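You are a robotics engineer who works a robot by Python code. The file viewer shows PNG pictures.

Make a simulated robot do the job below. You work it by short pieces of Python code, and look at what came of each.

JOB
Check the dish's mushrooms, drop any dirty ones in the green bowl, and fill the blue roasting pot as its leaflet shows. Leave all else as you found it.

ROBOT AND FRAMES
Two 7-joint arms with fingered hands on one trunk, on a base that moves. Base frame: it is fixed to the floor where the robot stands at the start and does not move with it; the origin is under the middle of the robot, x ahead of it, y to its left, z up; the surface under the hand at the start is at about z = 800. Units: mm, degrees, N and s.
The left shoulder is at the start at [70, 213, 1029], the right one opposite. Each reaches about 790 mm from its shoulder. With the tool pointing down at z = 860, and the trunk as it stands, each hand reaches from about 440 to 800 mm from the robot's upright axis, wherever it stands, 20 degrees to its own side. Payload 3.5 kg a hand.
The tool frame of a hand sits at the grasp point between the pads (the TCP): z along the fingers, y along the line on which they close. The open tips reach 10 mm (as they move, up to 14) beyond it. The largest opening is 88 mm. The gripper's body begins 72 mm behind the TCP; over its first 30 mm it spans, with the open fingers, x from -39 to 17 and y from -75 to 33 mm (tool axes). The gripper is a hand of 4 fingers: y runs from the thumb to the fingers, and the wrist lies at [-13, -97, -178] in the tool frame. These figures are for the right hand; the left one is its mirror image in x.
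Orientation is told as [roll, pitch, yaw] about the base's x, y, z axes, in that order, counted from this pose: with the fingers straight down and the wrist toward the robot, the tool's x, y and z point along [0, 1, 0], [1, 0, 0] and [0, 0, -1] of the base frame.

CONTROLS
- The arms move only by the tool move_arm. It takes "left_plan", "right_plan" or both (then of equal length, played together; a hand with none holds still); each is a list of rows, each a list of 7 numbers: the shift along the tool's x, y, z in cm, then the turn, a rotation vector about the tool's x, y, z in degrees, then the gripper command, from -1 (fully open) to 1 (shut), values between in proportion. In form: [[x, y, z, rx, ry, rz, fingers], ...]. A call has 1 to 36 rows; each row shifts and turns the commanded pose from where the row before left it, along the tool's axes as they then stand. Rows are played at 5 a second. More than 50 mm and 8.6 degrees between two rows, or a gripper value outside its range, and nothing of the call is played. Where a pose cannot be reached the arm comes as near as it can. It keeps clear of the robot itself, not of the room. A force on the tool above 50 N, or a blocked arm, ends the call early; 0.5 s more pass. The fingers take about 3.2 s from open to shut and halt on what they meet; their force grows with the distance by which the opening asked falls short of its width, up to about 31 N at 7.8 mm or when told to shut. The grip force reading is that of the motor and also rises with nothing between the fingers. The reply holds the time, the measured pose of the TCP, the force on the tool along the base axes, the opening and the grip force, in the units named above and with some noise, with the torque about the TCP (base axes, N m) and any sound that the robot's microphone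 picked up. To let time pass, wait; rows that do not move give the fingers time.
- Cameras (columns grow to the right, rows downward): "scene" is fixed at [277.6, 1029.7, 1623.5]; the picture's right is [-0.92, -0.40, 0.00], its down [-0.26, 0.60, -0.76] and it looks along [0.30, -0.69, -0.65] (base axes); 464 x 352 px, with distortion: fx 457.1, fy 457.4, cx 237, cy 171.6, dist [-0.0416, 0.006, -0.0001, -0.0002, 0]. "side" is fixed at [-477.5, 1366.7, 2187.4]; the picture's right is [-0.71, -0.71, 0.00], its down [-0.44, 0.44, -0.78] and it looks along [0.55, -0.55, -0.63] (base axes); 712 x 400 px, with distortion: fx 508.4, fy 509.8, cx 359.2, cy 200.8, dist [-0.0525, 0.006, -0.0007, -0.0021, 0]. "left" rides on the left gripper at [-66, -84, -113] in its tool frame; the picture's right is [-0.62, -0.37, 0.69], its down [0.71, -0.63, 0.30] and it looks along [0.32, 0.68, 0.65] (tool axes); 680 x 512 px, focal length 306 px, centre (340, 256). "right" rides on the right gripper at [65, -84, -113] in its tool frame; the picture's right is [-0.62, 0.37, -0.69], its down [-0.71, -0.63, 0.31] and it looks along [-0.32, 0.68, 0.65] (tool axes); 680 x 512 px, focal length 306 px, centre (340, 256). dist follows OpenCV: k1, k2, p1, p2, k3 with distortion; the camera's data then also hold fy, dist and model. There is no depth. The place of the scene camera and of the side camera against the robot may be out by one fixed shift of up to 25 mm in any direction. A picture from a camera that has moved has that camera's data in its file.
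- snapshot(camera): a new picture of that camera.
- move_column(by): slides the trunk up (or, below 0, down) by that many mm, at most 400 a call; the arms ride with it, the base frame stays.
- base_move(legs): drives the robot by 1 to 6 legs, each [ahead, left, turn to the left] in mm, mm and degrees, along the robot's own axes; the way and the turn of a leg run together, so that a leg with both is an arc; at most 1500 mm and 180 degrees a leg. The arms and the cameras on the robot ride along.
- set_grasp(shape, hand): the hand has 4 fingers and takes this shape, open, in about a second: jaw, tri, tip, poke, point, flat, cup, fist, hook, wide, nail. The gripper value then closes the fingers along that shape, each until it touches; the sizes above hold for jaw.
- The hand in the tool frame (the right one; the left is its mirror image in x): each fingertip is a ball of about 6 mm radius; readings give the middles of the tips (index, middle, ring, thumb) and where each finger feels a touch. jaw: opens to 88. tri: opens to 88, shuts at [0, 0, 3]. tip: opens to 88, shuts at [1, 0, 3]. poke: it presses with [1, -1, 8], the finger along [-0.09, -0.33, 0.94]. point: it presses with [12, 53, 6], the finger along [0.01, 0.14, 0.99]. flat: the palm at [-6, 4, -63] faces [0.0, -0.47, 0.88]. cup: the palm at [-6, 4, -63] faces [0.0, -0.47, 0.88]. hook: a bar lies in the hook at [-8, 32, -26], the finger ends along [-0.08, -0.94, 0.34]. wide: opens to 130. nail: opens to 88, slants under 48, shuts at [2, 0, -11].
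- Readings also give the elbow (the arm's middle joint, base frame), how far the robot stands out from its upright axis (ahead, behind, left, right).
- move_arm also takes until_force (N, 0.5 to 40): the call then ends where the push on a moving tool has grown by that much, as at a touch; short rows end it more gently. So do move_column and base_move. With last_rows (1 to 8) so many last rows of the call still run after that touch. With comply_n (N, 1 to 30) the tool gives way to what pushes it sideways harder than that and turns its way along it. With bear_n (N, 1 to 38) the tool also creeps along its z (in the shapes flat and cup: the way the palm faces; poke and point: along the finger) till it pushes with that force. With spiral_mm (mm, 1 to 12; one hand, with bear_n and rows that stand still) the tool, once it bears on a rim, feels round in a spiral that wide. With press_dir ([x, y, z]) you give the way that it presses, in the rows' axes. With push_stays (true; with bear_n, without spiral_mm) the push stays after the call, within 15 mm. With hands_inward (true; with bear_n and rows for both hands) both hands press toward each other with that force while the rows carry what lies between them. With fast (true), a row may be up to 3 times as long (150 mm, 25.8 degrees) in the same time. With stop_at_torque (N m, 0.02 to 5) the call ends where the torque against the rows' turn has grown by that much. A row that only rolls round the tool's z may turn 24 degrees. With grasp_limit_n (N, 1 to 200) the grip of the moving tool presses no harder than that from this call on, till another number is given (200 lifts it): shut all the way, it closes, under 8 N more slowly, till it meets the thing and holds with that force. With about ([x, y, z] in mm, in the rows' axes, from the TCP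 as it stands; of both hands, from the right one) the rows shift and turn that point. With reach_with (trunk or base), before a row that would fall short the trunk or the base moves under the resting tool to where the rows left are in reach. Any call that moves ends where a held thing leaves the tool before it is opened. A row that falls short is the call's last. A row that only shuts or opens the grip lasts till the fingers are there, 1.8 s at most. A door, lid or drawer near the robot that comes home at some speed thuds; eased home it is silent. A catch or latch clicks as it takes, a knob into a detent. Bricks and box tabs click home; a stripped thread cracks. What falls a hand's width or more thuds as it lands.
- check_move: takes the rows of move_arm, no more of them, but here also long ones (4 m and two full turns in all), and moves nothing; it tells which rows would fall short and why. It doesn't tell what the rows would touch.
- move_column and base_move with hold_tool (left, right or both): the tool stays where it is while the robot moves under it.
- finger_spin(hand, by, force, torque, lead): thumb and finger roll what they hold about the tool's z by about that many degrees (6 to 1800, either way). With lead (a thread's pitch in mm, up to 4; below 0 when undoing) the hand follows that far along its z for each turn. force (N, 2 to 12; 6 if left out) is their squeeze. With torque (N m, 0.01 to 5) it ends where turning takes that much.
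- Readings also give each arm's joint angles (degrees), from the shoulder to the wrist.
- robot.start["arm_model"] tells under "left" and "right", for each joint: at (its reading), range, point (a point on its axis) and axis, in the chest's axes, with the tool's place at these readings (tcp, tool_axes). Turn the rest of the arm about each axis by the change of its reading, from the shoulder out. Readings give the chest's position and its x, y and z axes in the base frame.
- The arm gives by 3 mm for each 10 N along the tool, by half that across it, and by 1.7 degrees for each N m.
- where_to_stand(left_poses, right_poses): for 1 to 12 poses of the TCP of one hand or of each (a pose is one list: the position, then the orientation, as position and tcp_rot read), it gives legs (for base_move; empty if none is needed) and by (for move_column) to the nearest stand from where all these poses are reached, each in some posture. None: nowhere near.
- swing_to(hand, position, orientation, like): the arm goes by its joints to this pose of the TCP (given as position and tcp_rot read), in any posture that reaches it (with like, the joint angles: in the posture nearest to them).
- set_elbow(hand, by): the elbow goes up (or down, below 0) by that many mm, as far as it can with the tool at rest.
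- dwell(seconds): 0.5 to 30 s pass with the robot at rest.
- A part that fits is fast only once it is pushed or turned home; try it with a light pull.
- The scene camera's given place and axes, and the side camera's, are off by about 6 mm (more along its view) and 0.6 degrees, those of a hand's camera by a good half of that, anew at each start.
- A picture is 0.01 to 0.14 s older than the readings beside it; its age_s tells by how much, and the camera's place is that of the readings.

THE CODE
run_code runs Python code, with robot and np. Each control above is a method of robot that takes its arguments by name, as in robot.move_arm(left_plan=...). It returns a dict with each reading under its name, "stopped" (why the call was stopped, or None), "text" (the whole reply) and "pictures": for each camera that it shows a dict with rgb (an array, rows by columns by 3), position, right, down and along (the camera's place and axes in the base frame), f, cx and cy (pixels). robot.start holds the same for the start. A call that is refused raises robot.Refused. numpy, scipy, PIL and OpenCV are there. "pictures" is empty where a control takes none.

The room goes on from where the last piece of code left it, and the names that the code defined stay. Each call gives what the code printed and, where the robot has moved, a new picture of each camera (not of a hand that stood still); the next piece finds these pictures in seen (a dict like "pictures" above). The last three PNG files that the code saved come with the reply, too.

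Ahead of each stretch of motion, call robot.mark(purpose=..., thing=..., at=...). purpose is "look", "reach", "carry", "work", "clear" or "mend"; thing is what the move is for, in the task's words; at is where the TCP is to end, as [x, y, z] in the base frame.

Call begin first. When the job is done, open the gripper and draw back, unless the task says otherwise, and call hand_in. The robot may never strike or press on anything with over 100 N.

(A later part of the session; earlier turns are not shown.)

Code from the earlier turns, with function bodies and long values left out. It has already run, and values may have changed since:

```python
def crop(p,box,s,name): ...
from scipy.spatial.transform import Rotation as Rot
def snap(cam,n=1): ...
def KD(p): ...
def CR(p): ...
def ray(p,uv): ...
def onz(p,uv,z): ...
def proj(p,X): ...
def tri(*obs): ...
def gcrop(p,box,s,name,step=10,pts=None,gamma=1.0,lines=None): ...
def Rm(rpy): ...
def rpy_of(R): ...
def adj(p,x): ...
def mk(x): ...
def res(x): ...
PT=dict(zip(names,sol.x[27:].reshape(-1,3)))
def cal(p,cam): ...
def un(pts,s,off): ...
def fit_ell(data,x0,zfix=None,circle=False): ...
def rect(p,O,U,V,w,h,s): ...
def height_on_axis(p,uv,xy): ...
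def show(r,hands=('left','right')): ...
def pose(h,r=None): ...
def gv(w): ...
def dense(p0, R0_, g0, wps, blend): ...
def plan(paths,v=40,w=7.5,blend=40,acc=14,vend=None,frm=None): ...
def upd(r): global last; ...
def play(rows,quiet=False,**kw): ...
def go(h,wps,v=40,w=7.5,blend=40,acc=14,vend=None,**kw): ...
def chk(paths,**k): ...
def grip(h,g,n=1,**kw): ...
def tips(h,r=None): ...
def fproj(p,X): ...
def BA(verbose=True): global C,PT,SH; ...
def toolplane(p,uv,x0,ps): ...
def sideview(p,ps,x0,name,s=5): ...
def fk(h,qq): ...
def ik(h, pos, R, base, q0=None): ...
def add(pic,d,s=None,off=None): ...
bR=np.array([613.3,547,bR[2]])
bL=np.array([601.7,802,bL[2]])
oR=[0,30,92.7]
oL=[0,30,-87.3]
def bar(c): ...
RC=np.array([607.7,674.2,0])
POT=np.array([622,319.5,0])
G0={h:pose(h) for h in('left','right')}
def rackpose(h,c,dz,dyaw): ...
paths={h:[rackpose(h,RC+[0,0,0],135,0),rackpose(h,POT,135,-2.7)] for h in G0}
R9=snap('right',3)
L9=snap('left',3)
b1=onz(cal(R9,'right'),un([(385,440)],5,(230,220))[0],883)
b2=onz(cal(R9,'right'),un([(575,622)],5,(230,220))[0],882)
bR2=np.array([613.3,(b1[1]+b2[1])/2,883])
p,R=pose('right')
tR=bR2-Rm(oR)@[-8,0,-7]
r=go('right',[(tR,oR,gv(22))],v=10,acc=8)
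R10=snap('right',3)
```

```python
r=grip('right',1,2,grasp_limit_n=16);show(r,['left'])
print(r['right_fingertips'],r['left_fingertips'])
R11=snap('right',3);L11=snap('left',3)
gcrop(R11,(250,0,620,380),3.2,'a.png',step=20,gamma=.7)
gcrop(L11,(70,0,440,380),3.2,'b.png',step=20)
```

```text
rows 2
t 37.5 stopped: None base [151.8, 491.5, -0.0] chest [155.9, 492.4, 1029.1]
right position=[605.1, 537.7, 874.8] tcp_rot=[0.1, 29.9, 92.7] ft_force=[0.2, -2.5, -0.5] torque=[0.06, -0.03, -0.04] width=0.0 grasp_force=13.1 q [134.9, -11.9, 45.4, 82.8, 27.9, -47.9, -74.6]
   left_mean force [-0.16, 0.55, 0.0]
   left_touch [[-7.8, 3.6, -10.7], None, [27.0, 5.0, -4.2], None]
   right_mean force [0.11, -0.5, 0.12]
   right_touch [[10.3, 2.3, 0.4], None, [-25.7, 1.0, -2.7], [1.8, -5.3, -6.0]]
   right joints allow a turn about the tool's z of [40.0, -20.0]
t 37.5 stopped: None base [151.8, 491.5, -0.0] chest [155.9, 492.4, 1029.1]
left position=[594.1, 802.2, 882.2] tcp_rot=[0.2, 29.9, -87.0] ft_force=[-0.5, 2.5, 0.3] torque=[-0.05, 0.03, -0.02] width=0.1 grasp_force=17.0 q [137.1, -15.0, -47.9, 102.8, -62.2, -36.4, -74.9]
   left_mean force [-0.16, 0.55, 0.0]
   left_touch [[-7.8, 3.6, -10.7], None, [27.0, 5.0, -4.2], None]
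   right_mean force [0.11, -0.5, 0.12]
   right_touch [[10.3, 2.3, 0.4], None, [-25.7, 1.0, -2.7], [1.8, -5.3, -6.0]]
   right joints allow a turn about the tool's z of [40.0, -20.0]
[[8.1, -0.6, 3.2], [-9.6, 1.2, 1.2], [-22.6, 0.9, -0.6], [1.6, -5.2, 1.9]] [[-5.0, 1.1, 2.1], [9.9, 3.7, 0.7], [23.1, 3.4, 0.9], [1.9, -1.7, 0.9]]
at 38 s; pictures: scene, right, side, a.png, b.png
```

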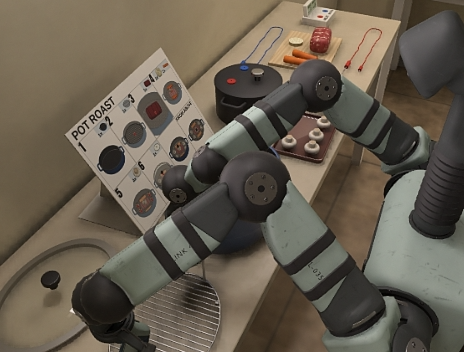

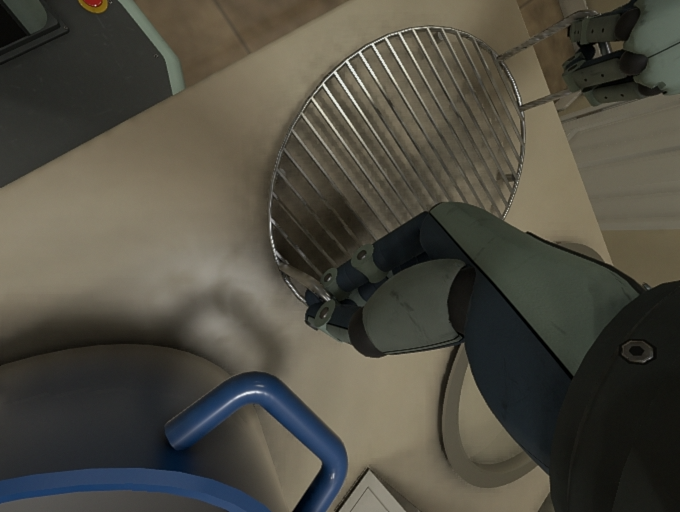

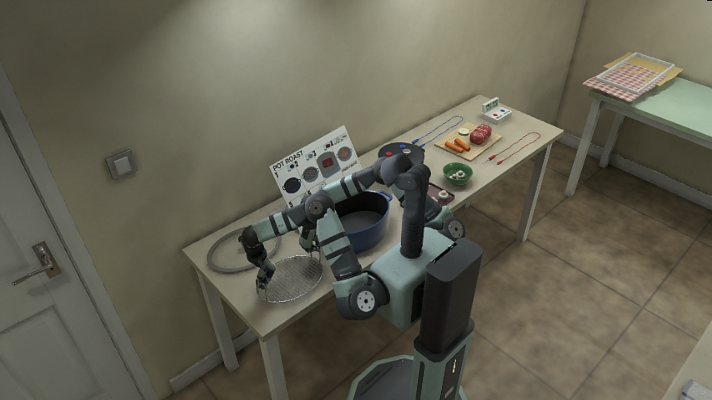

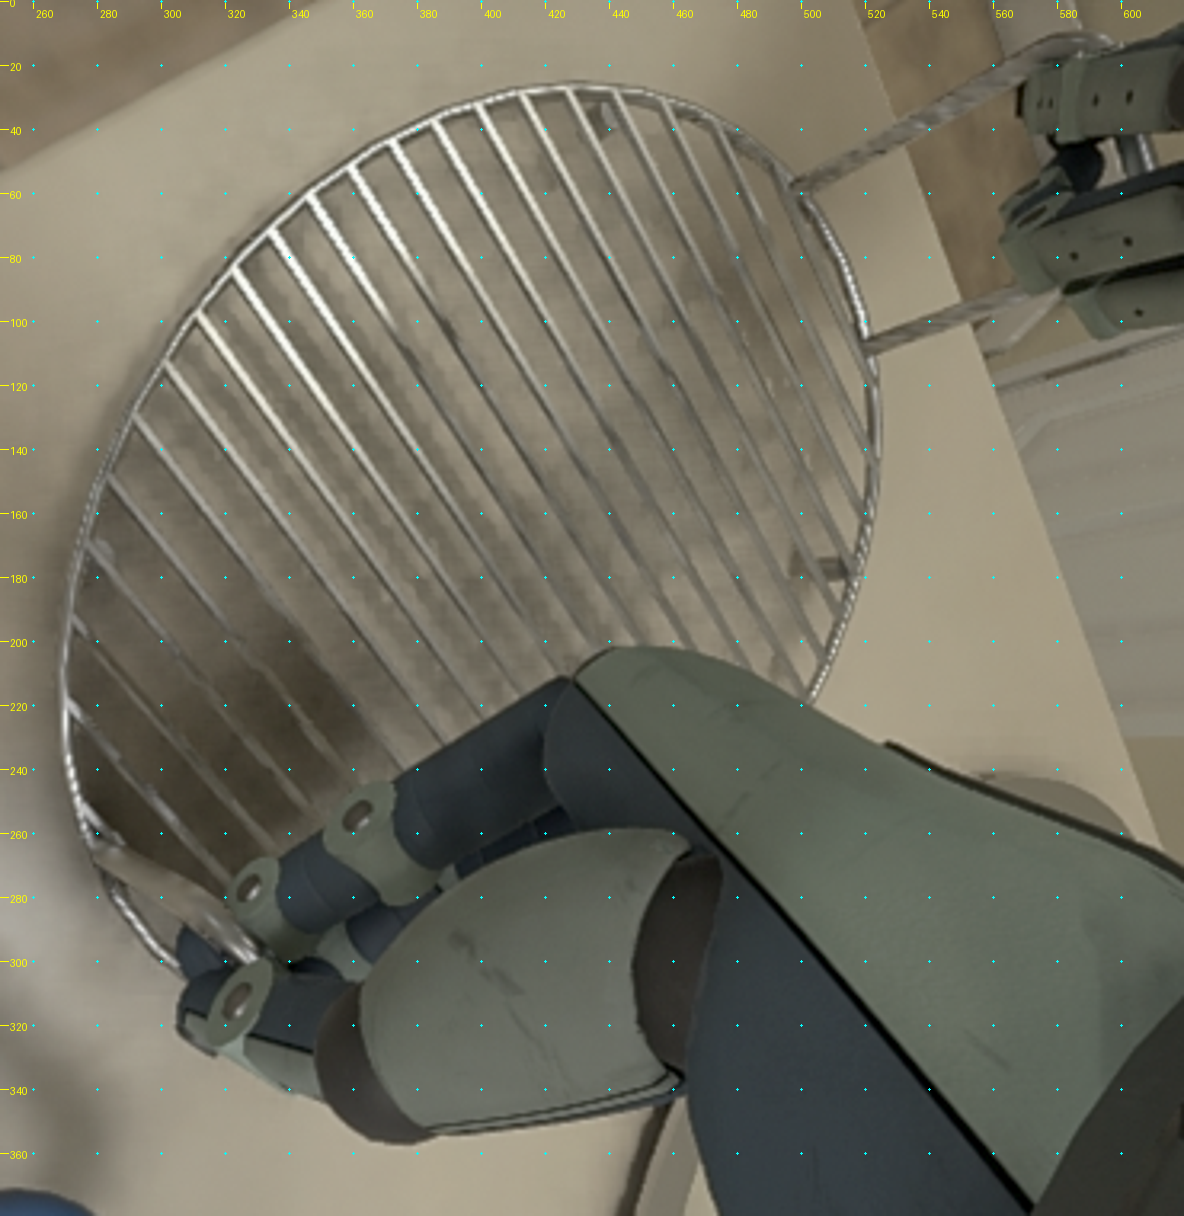

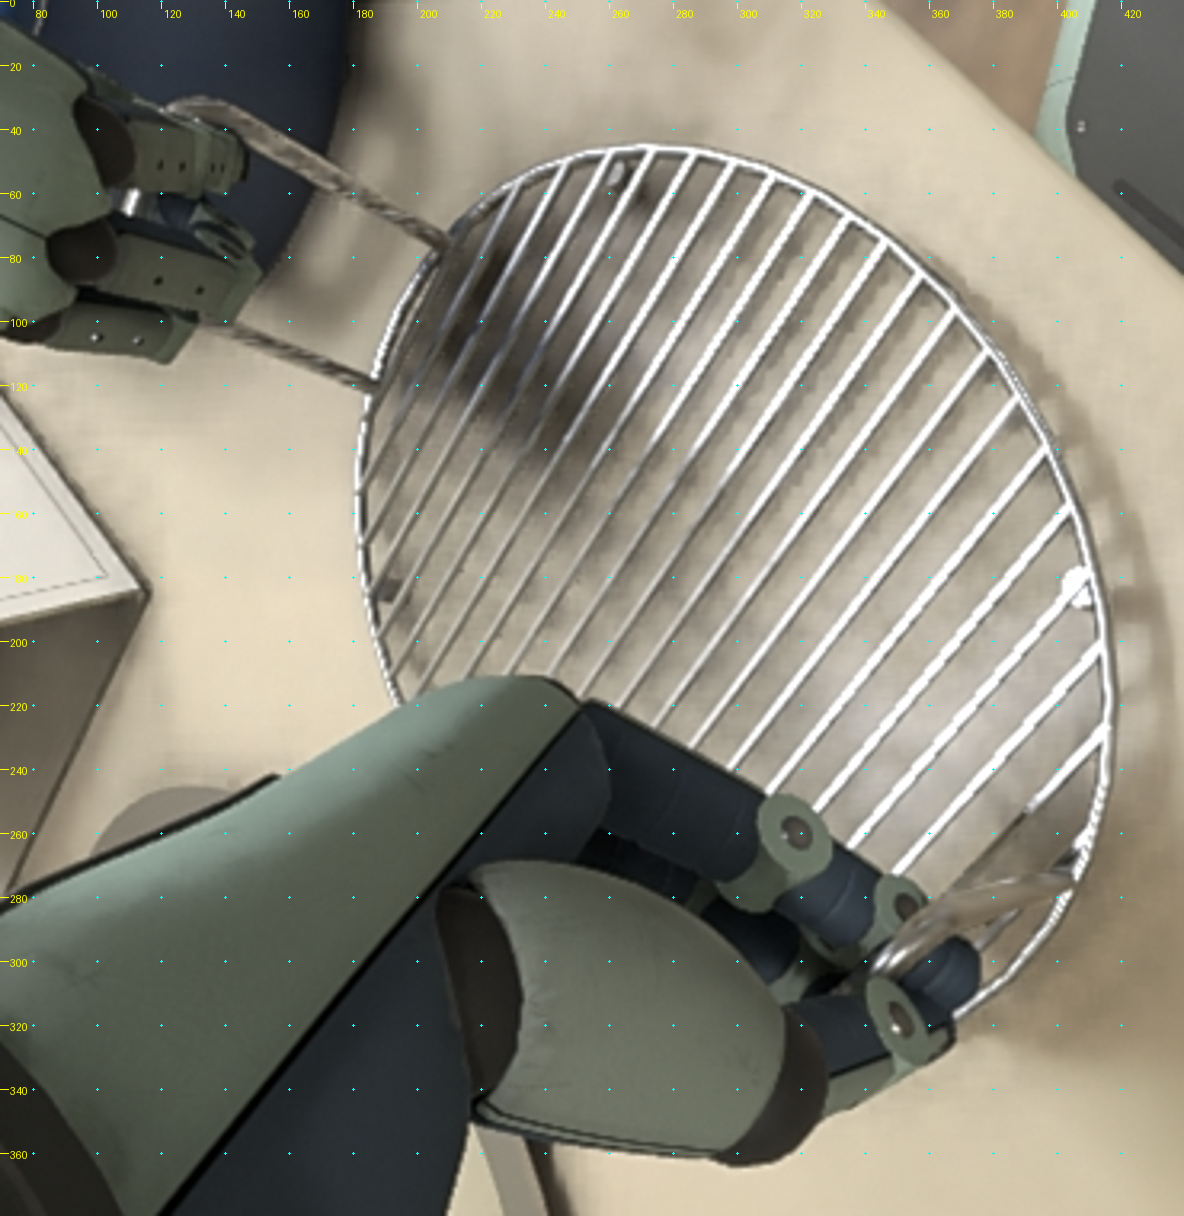

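```python
pR,_=pose('right');pL,_=pose('left');hs=131.8
oR2=[0,30,90.3];oL2=[0,30,-89.5]
paths={'right':[([pR[0],pR[1]+.5,1014],oR),([615,319.5-hs,1014],oR2),([615,319.5-hs,998],oR2)],
       'left':[([pL[0],pL[1]-.5,1014],oL),([615,319.5+hs,1014],oL2),([615,319.5+hs,998],oL2)]}
robot.mark(purpose='carry',thing='rack',at=[615,187.7,880])
r=play(plan(paths,v=32,blend=[20,25],acc=8))
R12=snap('right',3);L12=snap('left',3)
gcrop(R12,(0,0,680,512),1.9,'a.png',step=20,gamma=.7)
gcrop(L12,(0,0,680,512),1.9,'b.png',step=20)
```

```text
rows 20
t 43.8 stopped: None base [151.8, 491.5, -0.0] chest [155.8, 490.2, 1028.0]
right position=[615.2, 187.5, 998.0] tcp_rot=[-0.3, 30.1, 90.4] ft_force=[0.4, -7.5, -0.8] torque=[0.05, 0.01, -0.01] width=0.0 grasp_force=16.1 q [160.4, 15.4, 5.3, 92.7, 23.8, -66.2, -112.8]
left position=[613.9, 449.9, 999.4] tcp_rot=[-0.1, 30.2, -89.5] ft_force=[-0.7, 6.9, -0.8] torque=[-0.11, 0.02, 0.04] width=0.1 grasp_force=16.1 q [142.1, -12.2, 50.6, 66.6, 48.3, -66.7, -88.7]
   left_touch [[-7.0, 1.9, -9.6], None, [28.7, 2.0, -5.6], [2.4, -3.5, -5.3]]
   right_touch [[6.1, -0.6, -9.1], None, [-26.8, 1.5, -3.9], [1.1, -3.8, -3.6]]
   left joints allow a turn about the tool's z of [0.0, -60.0]
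   right joints allow a turn about the tool's z of [150.0, -80.0]
at 44 s; pictures: scene, right, left, side, a.png, b.png
```

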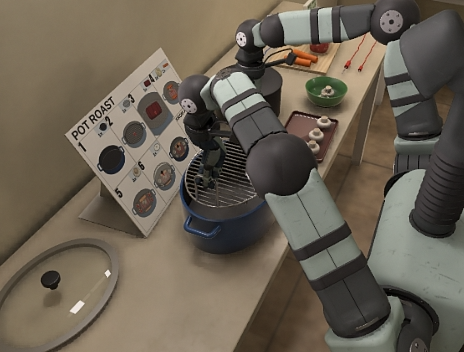

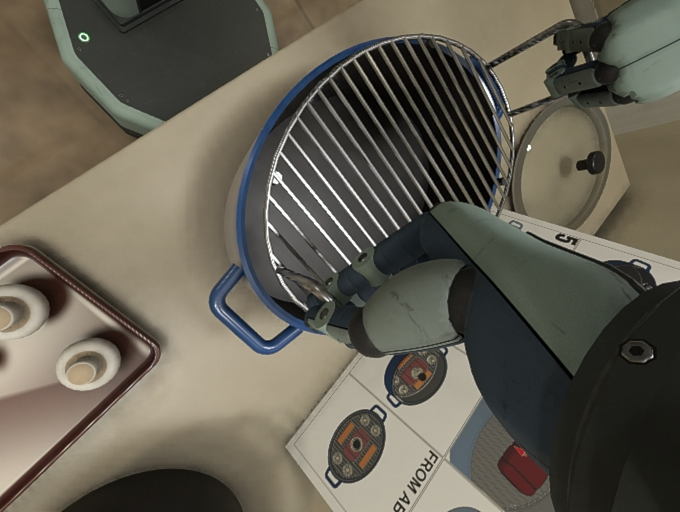

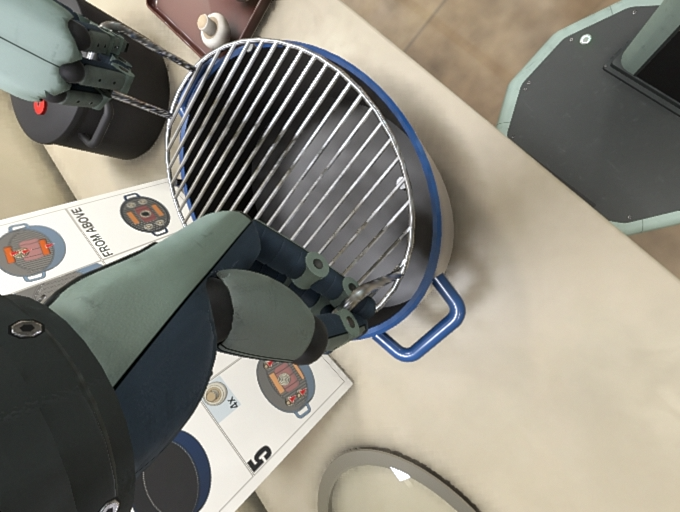

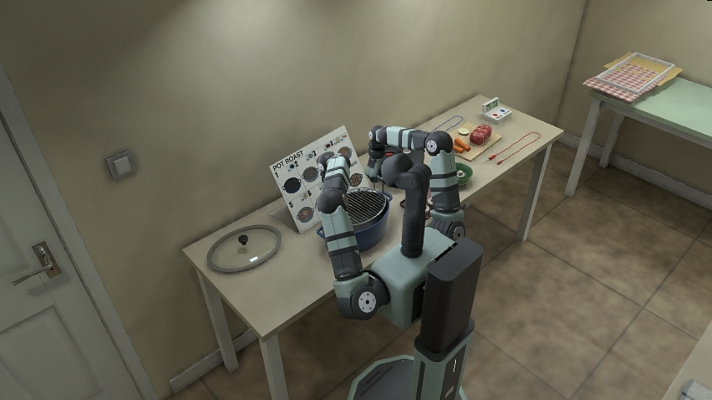

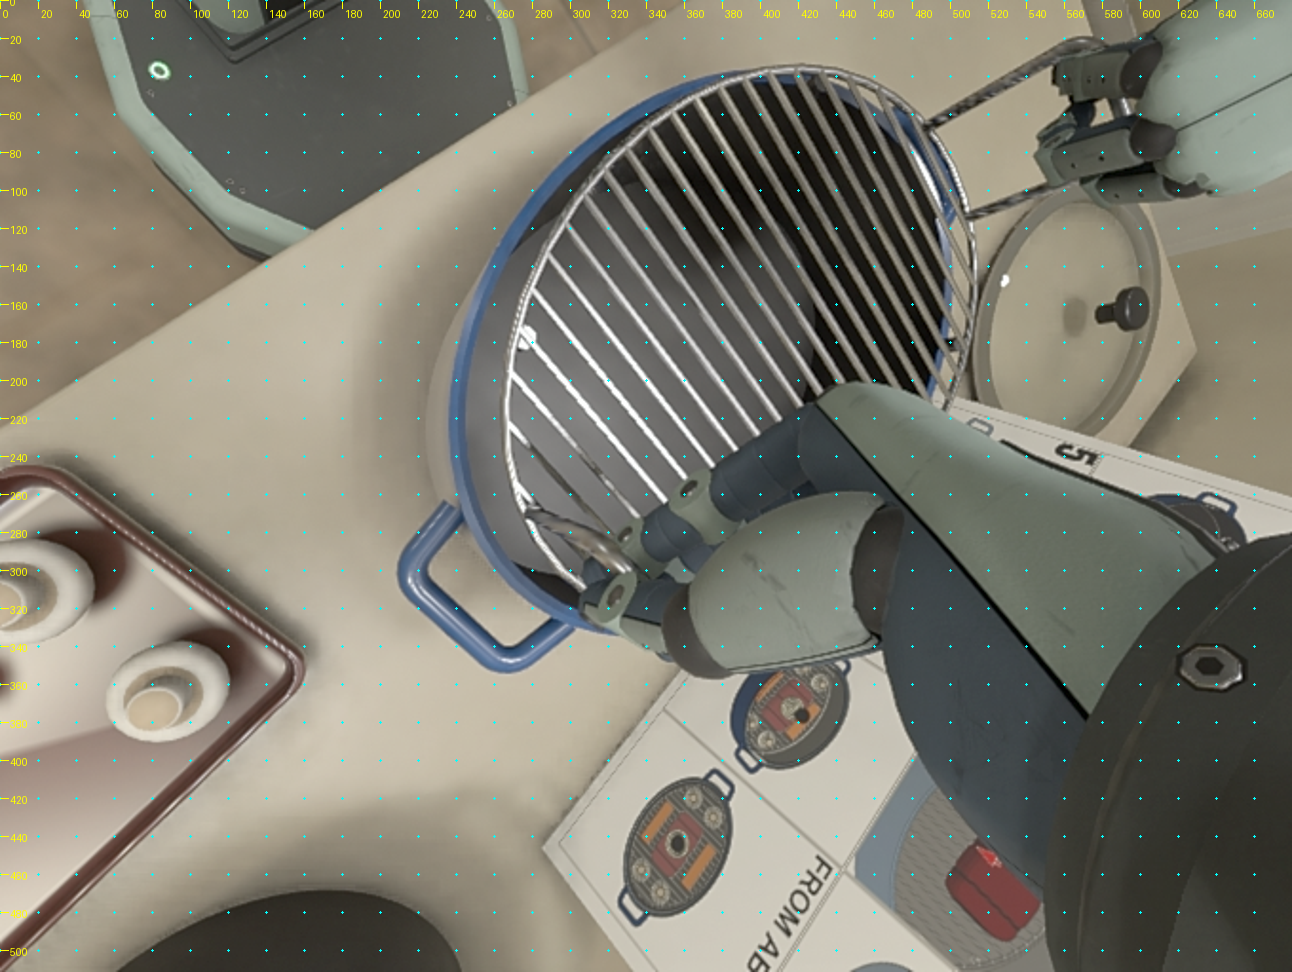

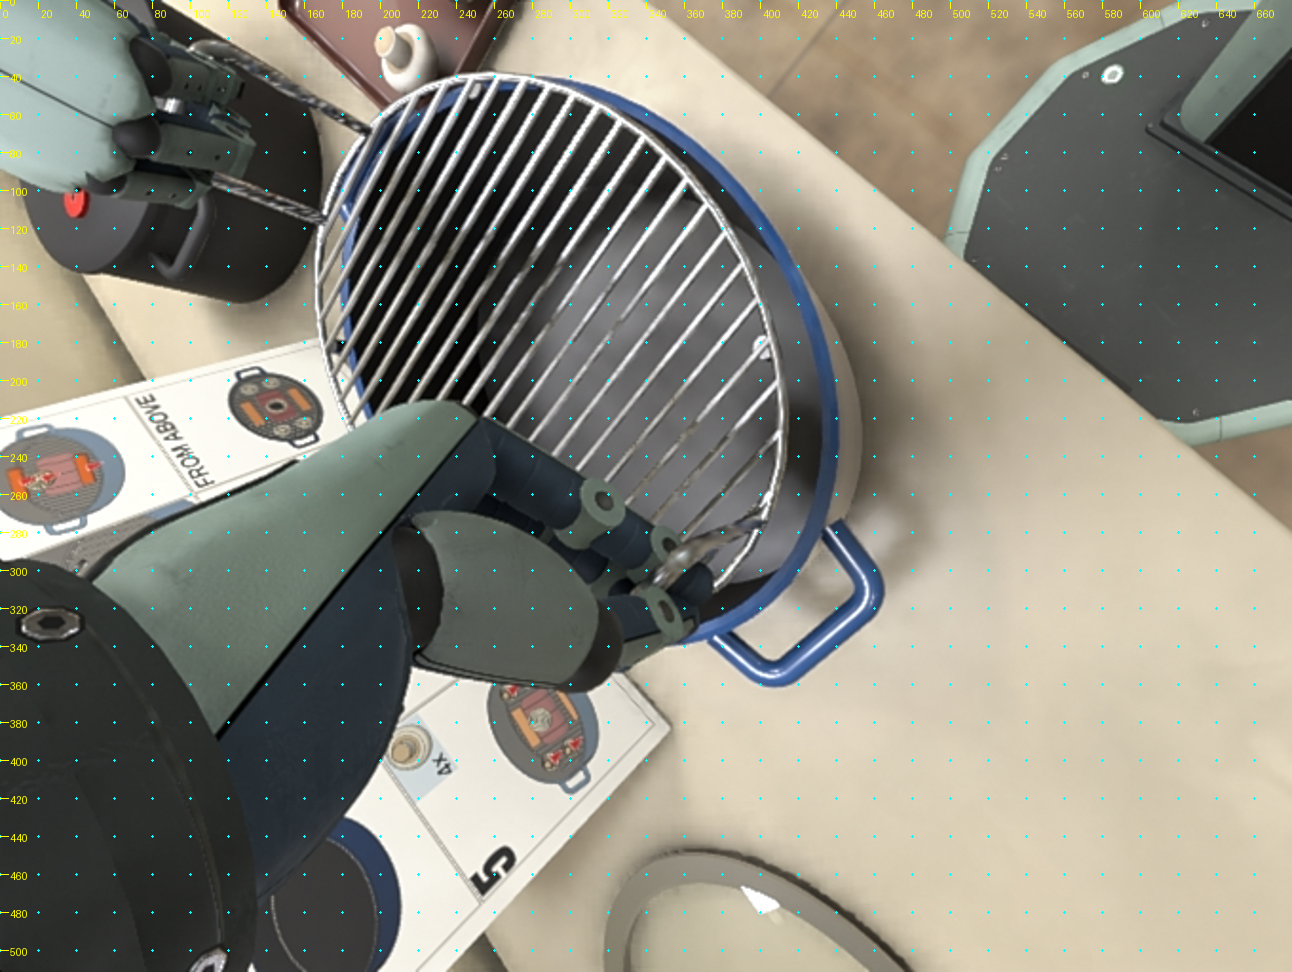

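```python
cR=cal(R12,'right');cL=cal(L12,'left')
rkR=un([(506,420),(512,350),(548,252),(610,165),(697,96),(795,67),(880,85),(950,160),(974,260),(965,350),(948,402),(512,470),(552,558)],1.9,(0,0))
rkL=un([(319,270),(335,180),(405,100),(490,74),(575,93),(645,138),(708,202),(757,298),(784,410),(778,480),(740,560),(345,405),(325,340)],1.9,(0,0))
print('rack',*fit_ell([(cR,rkR),(cL,rkL)],[622,320,935,135,90,0]))
for n,a,b in [('nearL',(928,126),(766,515)),('nearR',(527,510),(369,132)),('fNR',(525,335),(474,88)),('fNL',(822,80),(764,346))]:
    print(n,*tri((cR,un([a],1.9,(0,0))[0]),(cL,un([b],1.9,(0,0))[0])))
pR_=un([(456,420),(463,350),(503,247),(570,165),(650,108),(730,80),(460,480),(490,560),(540,608),(590,626),(935,385),(950,290)],1.9,(0,0))
pL_=un([(600,97),(680,142),(750,215),(805,310),(832,420),(825,510),(790,578),(740,618),(690,637),(346,270),(368,405)],1.9,(0,0))
print('pot',*fit_ell([(cR,pR_),(cL,pL_)],[622,320,913,145,105,0]))
for k,c,uv in[('hRn',cR,(413,577)),('hRf',cR,(508,659)),('hLn',cL,(871,594)),('hLf',cL,(775,674))]: print(k,PT[k],onz(c,un([uv],1.9,(0,0))[0],897))
```

```text
rack [619.4 317.5 939.4 132.9  94.6   1.3] [ 0.2  0.6  0.3  0.   0.3  0.5  0.6 -0.5 -0.7 -0.1 -0.2 -0.3 -0.8 -0.5  0.6 -0.7  0.8  0.3 -0.6 -0.4 -1.7 -0.3  0.4  1.2  0.7  0.3]
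nearL [595.4 446.5 939.1] [1.1, 1.1]
nearR [597.3 191.1 939.9] [1.9, 1.9]
fNR [552.2 231.6 938.5] [0.9, 0.9]
fNL [551.5 404.5 937.8] [0.7, 0.7]
pot [621.2 318.8 912.4 149.4 106.6  -0.7] [-0.5  0.6  1.6  1.   0.5  0.4 -0.4  0.3  0.  -1.4  0.1 -1.4 -0.5 -0.8 -1.5 -1.1 -0.2  0.8  0.7 -0.1  0.4  0.8  0.8]
hRn [595.8 142.7 897. ] [593.1 145.8 897. ]
hRf [649.  143.4 895. ] [645.7 146.8 897. ]
hLn [595.3 495.5 898.3] [596.5 494.1 897. ]
hLf [649.8 494.1 898.3] [650.6 493.3 897. ]
at 44 s; pictures: none, as the robot has not moved
```

```python
pR,_=pose('right');pL,_=pose('left')
paths={'right':[(pR+[1,0,-73],)],'left':[(pL+[2,1.3,-74],)]}
chk({h:[(w[0][0]+[0,0,-52],)] for h,w in paths.items()})
r=play(plan(paths,v=20,acc=8))
if not r['stopped'] and abs(r['right_ft_force'][2])<3 and abs(r['left_ft_force'][2])<3:
    r=play(plan({h:[(pose(h)[0]+[0,0,-53],)] for h in paths},v=5,acc=8),until_force=4)
R13=snap('right',3);L13=snap('left',3)
```

```text
6 rows: every row is in reach
left fingertips at the last pose, as now bent (base frame): [[611.0, 453.0, 871.0], [625.0, 449.0, 870.0], [639.0, 452.0, 873.0], [619.0, 455.0, 873.0]]
right fingertips at the last pose, as now bent (base frame): [[610.0, 189.0, 871.0], [623.0, 189.0, 873.0], [639.0, 190.0, 874.0], [615.0, 184.0, 875.0]]
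rows 7
t 45.7 stopped: None base [151.8, 491.5, -0.0] chest [155.9, 490.1, 1027.8]
right position=[614.9, 186.6, 925.6] tcp_rot=[-0.2, 30.1, 90.4] ft_force=[-0.4, -3.5, -2.0] torque=[0.04, 0.02, 0.03] width=0.0 grasp_force=16.1 q [154.5, 19.7, 7.3, 99.2, 24.0, -53.6, -112.2]
left position=[617.0, 450.3, 922.8] tcp_rot=[0.0, 30.2, -89.3] ft_force=[0.0, 5.4, -1.4] torque=[-0.11, -0.07, 0.13] width=0.1 grasp_force=15.9 q [134.6, -9.4, 53.0, 74.9, 45.8, -53.2, -84.6]
   left_touch [[-9.7, 1.8, -10.9], None, [26.8, 3.1, -5.2], [2.3, -5.1, -8.6]]
   right_touch [[5.7, 1.0, -8.6], None, [-27.0, 1.5, -3.9], [0.6, -4.7, -2.4]]
   left joints allow a turn about the tool's z of [20.0, -60.0]
   right joints allow a turn about the tool's z of [150.0, -80.0]
rows 12
t 47.0 stopped: stopped in row 4 (right hand): the force on the tool changed by as much as was asked; the commanded pose now lies on the row's line, as far along as the tool got base [151.7, 491.5, -0.0] chest [155.5, 490.2, 1027.7]
right position=[614.2, 186.0, 915.7] tcp_rot=[-0.3, 30.0, 90.4] ft_force=[-1.4, -4.6, 1.6] torque=[0.05, 0.02, 0.06] width=0.0 grasp_force=15.5 q [153.7, 20.0, 7.1, 99.9, 23.5, -52.2, -112.0]
left position=[617.1, 451.1, 914.6] tcp_rot=[0.0, 30.3, -89.4] ft_force=[0.4, 3.8, -1.7] torque=[-0.06, 0.02, 0.09] width=0.1 grasp_force=15.4 q [133.6, -9.1, 52.8, 75.8, 45.2, -51.7, -84.2]
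   left_touch [[-8.8, 1.5, -11.1], None, [28.2, 4.1, -6.1], [2.5, -2.8, -7.5]]
   right_touch [[6.5, 1.3, -8.8], None, [-28.7, 1.8, -2.5], [1.0, -4.0, -1.3]]
   left joints allow a turn about the tool's z of [20.0, -60.0]
   right joints allow a turn about the tool's z of [150.0, -80.0]
   stopped in row 4 (right hand) the force on the tool changed by as much as was asked; the commanded pose now lies on the row's line, as far along as the tool got
at 47 s; pictures: scene, right, left, side
```

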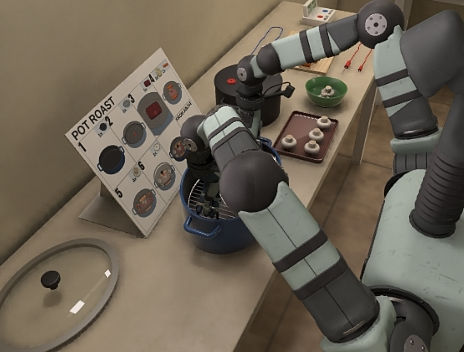

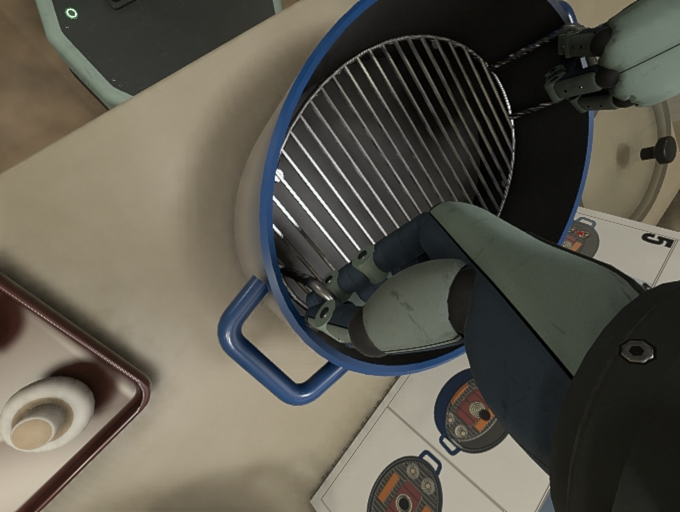

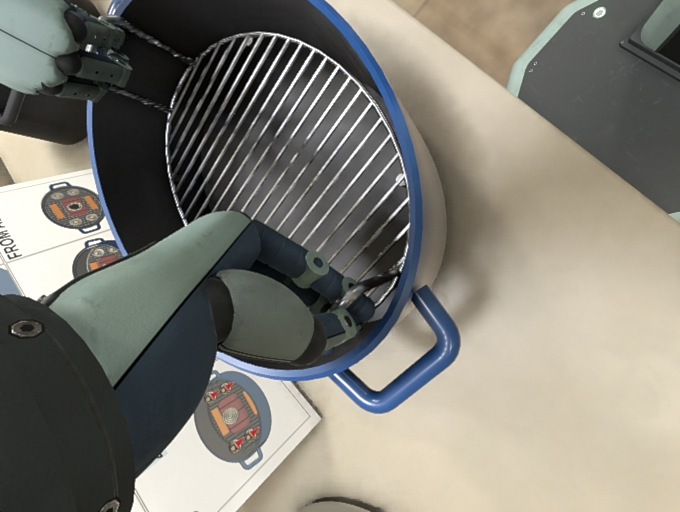

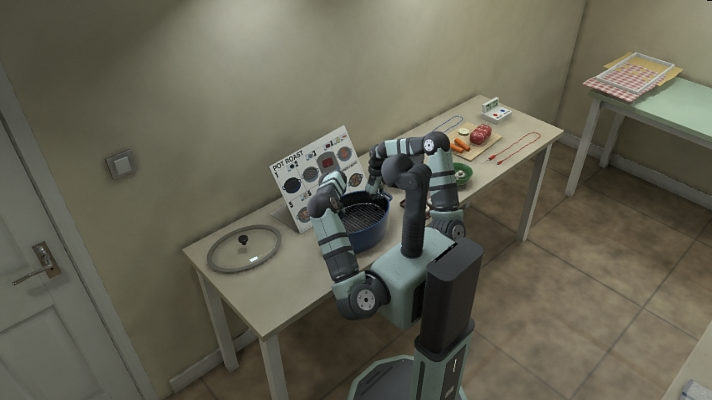

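```python
cR=cal(R13,'right');cL=cal(L13,'left')
def ell(c,a,b,z,n=180): t=np.linspace(0,2*np.pi,n);return np.c_[c[0]+b*np.cos(t),c[1]+a*np.sin(t),np.full(n,z)]
E=ell((621.7,319.3),145,105,913)
gcrop(R13,(230,220,430,420),5,'a.png',step=20,gamma=.5,pts=proj(cR,E))
gcrop(L13,(260,220,460,420),5,'b.png',step=20,gamma=.6,pts=proj(cL,E))
print(tips('right'),tips('left'))
for h,c,uv,x in[('right',cR,(324,312.5),9),('left',cL,(350.5,321.5),-5.5)]:
    ps=pose(h);t=toolplane(c,uv,x,ps);print(h,t,ps[0]+ps[1]@t)
```

```text
[[609.3 185.8 912.9]
 [622.4 185.7 914.9]
 [638.5 184.9 914.3]
 [614.  181.3 916.3]] [[611.2 453.2 914.2]
 [626.6 448.9 911. ]
 [640.5 452.1 914.5]
 [620.4 453.6 914.6]]
right [  9.  -13.4 -15.8] [605.1 182.2 936. ]
left [ -5.5 -14.5 -16. ] [611.6 455.5 935.7]
at 47 s; pictures: a.png, b.png
```

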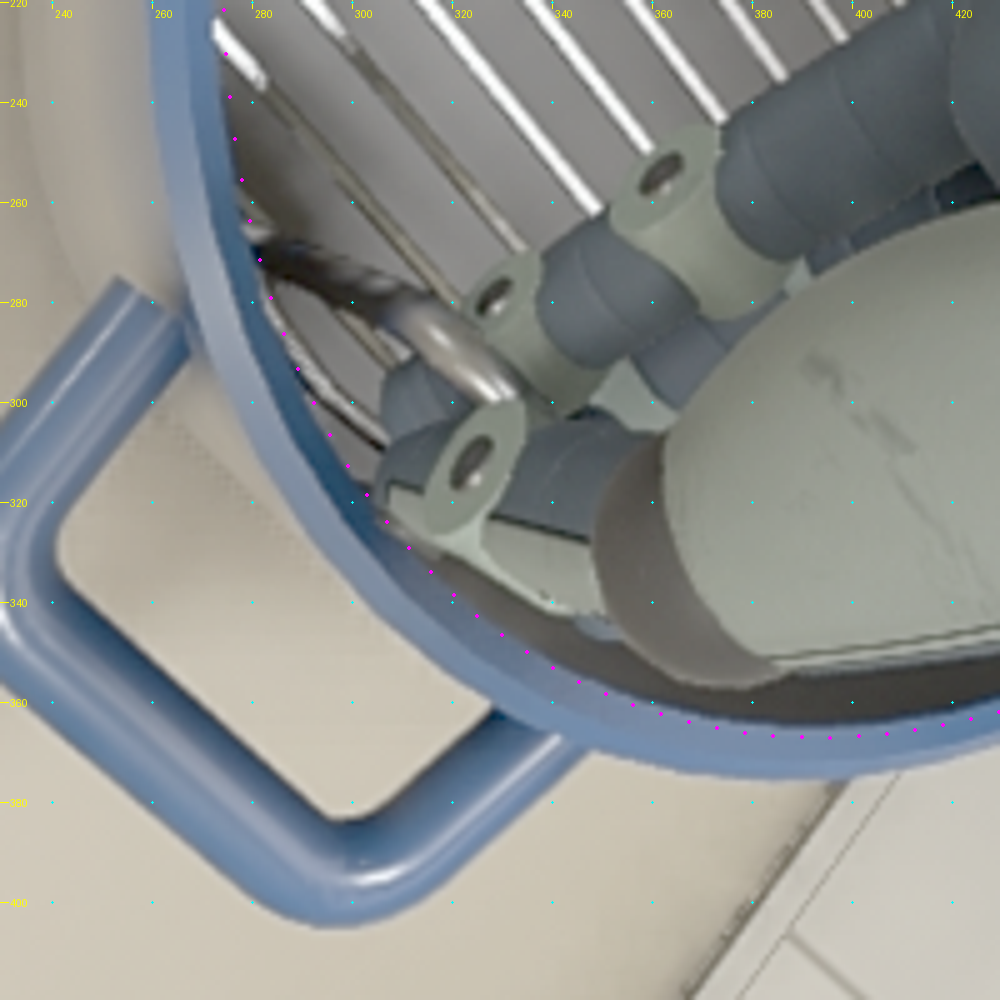

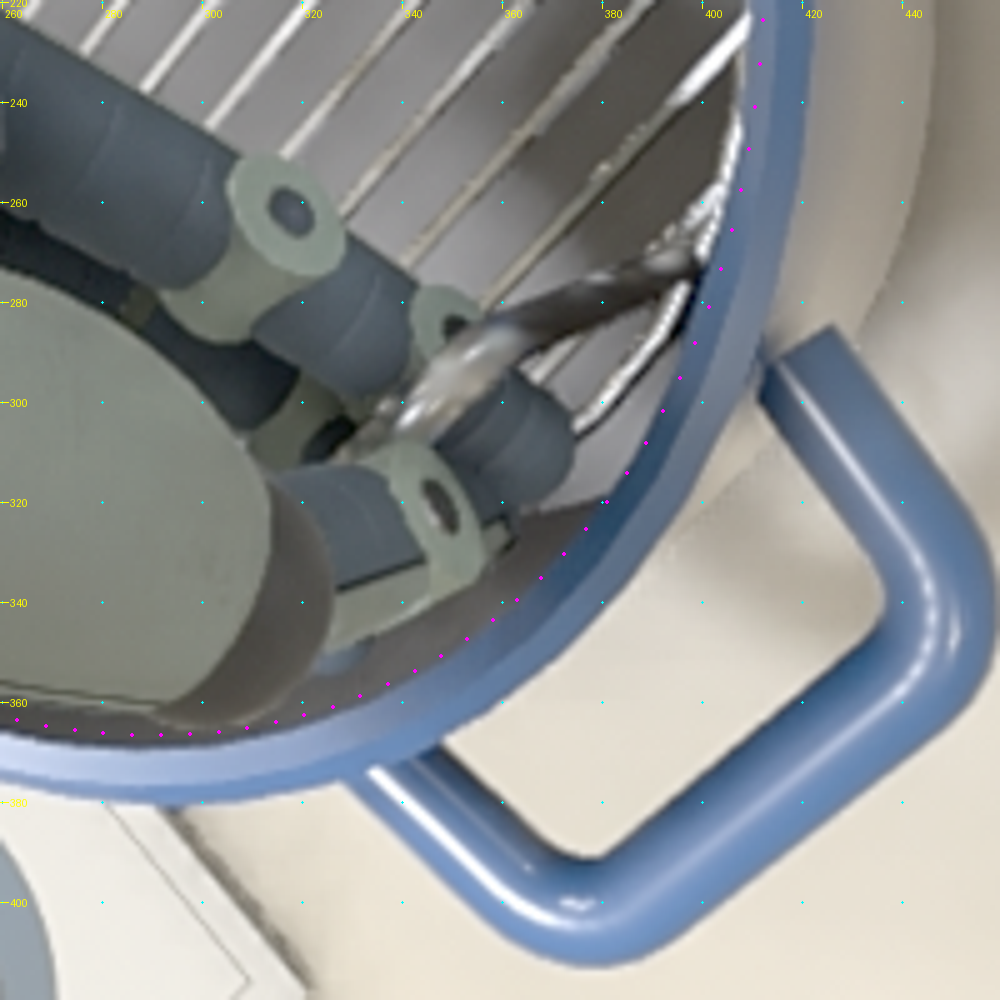

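```python
pR,_=pose('right');pL,_=pose('left')
paths={'right':[(pR+[1,2.3,0],),([pR[0]+1,pR[1]+2.3,872],)],'left':[(pL+[-1,2.3,0.3],),([pL[0]-1,pL[1]+2.3,872],)]}
r=play(plan(paths,v=5,acc=8,blend=1),until_force=6)
R14=snap('right',3);L14=snap('left',3)
```

```text
rows 10
t 49.9 stopped: stopped in row 10 (left hand): the force on the tool changed by as much as was asked; the commanded pose now lies on the row's line, as far along as the tool got base [151.7, 491.5, -0.0] chest [156.0, 490.7, 1027.5]
right position=[616.4, 187.9, 875.9] tcp_rot=[-0.3, 30.0, 90.3] ft_force=[-1.5, -5.6, 3.3] torque=[0.1, 0.0, 0.04] width=0.0 grasp_force=16.2 q [148.9, 21.1, 7.2, 101.7, 21.4, -45.7, -111.0]
left position=[614.9, 452.3, 873.9] tcp_rot=[0.1, 30.1, -89.3] ft_force=[0.8, 5.9, 1.2] torque=[-0.1, -0.03, 0.04] width=0.1 grasp_force=15.9 q [129.6, -8.3, 52.3, 79.3, 43.1, -45.4, -82.6]
   left_touch [[-7.6, 0.9, -11.8], None, [28.7, 3.7, -7.9], [4.3, -2.1, -6.9]]
   right_touch [[8.8, 1.8, -11.2], None, [-28.2, 0.9, -7.4], [0.2, -5.6, -14.0]]
   left joints allow a turn about the tool's z of [30.0, -60.0]
   right joints allow a turn about the tool's z of [150.0, -90.0]
   stopped in row 10 (left hand) the force on the tool changed by as much as was asked; the commanded pose now lies on the row's line, as far along as the tool got
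at 50 s; pictures: scene, right, left, side
```

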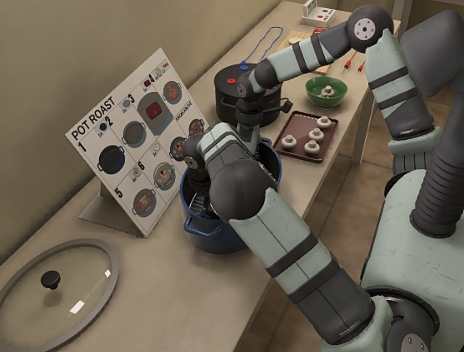

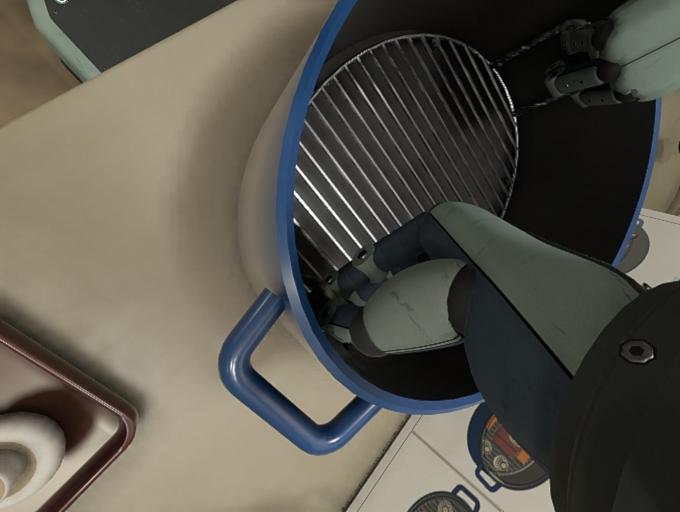

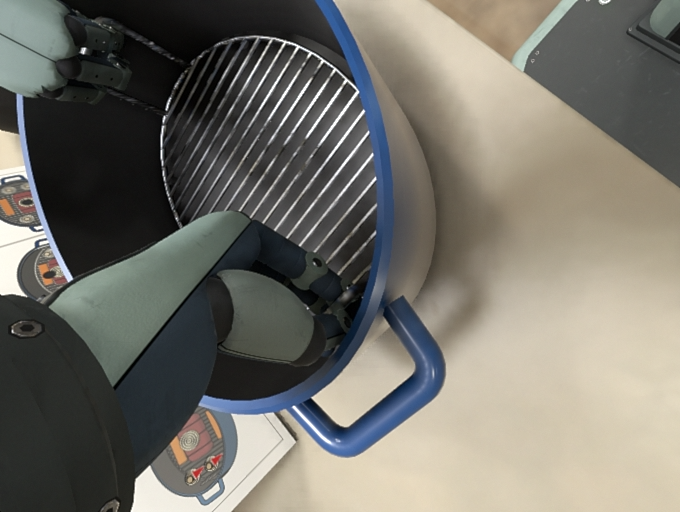

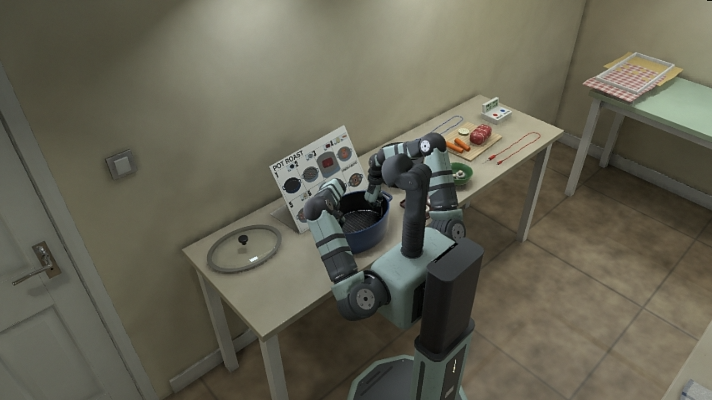

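```python
robot.mark(purpose='clear',thing='rack',at=[616,197,960])
def wrow(h,d,g): return [float(x) for x in pose(h)[1].T@np.array(d,float)/10]+[0,0,0,g]
rows={h:[wrow(h,[0,s*dy,dz],gv(16)) for dy,dz in[(.5,1.2),(1.3,1),(2.3,1),(2.5,1),(2.2,1.5),(0.2,2)]] for h,s in(('right',1),('left',-1))}
r=play(rows)
print(tips('right'),tips('left'))
R15=snap('right',3);L15=snap('left',3)
gcrop(R15,(230,220,430,420),5,'a.png',step=20,gamma=.45)
gcrop(L15,(260,220,460,420),5,'b.png',step=20,gamma=.5)
```

```text
rows 6
t 51.6 stopped: None base [151.8, 491.4, -0.0] chest [156.8, 487.7, 1028.8]
right position=[615.7, 199.8, 881.9] tcp_rot=[-0.3, 29.8, 90.4] ft_force=[0.8, -2.3, -2.0] torque=[0.07, 0.02, 0.01] width=19.6 grasp_force=0.1 q [149.9, 20.2, 8.5, 102.3, 21.6, -46.4, -109.4]
left position=[616.3, 440.2, 880.6] tcp_rot=[-0.1, 30.2, -89.7] ft_force=[2.2, -2.1, -2.4] torque=[-0.04, -0.01, -0.02] width=19.6 grasp_force=0.1 q [130.2, -10.1, 52.6, 77.1, 43.2, -47.3, -82.2]
   left_touch [None, None, None, [-3.4, -19.5, -0.8]]
   right_touch [None, None, None, [0.7, -20.0, -4.1]]
   left joints allow a turn about the tool's z of [20.0, -50.0]
   right joints allow a turn about the tool's z of [140.0, -80.0]
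[[610.3 209.8 871.9]
 [625.  210.9 872.8]
 [638.6 211.8 875.5]
 [615.1 183.2 889.3]] [[611.2 430.  871. ]
 [625.5 430.8 872. ]
 [639.4 428.2 873.8]
 [615.7 454.9 887.1]]
at 52 s; pictures: scene, right, left, side, a.png, b.png
```

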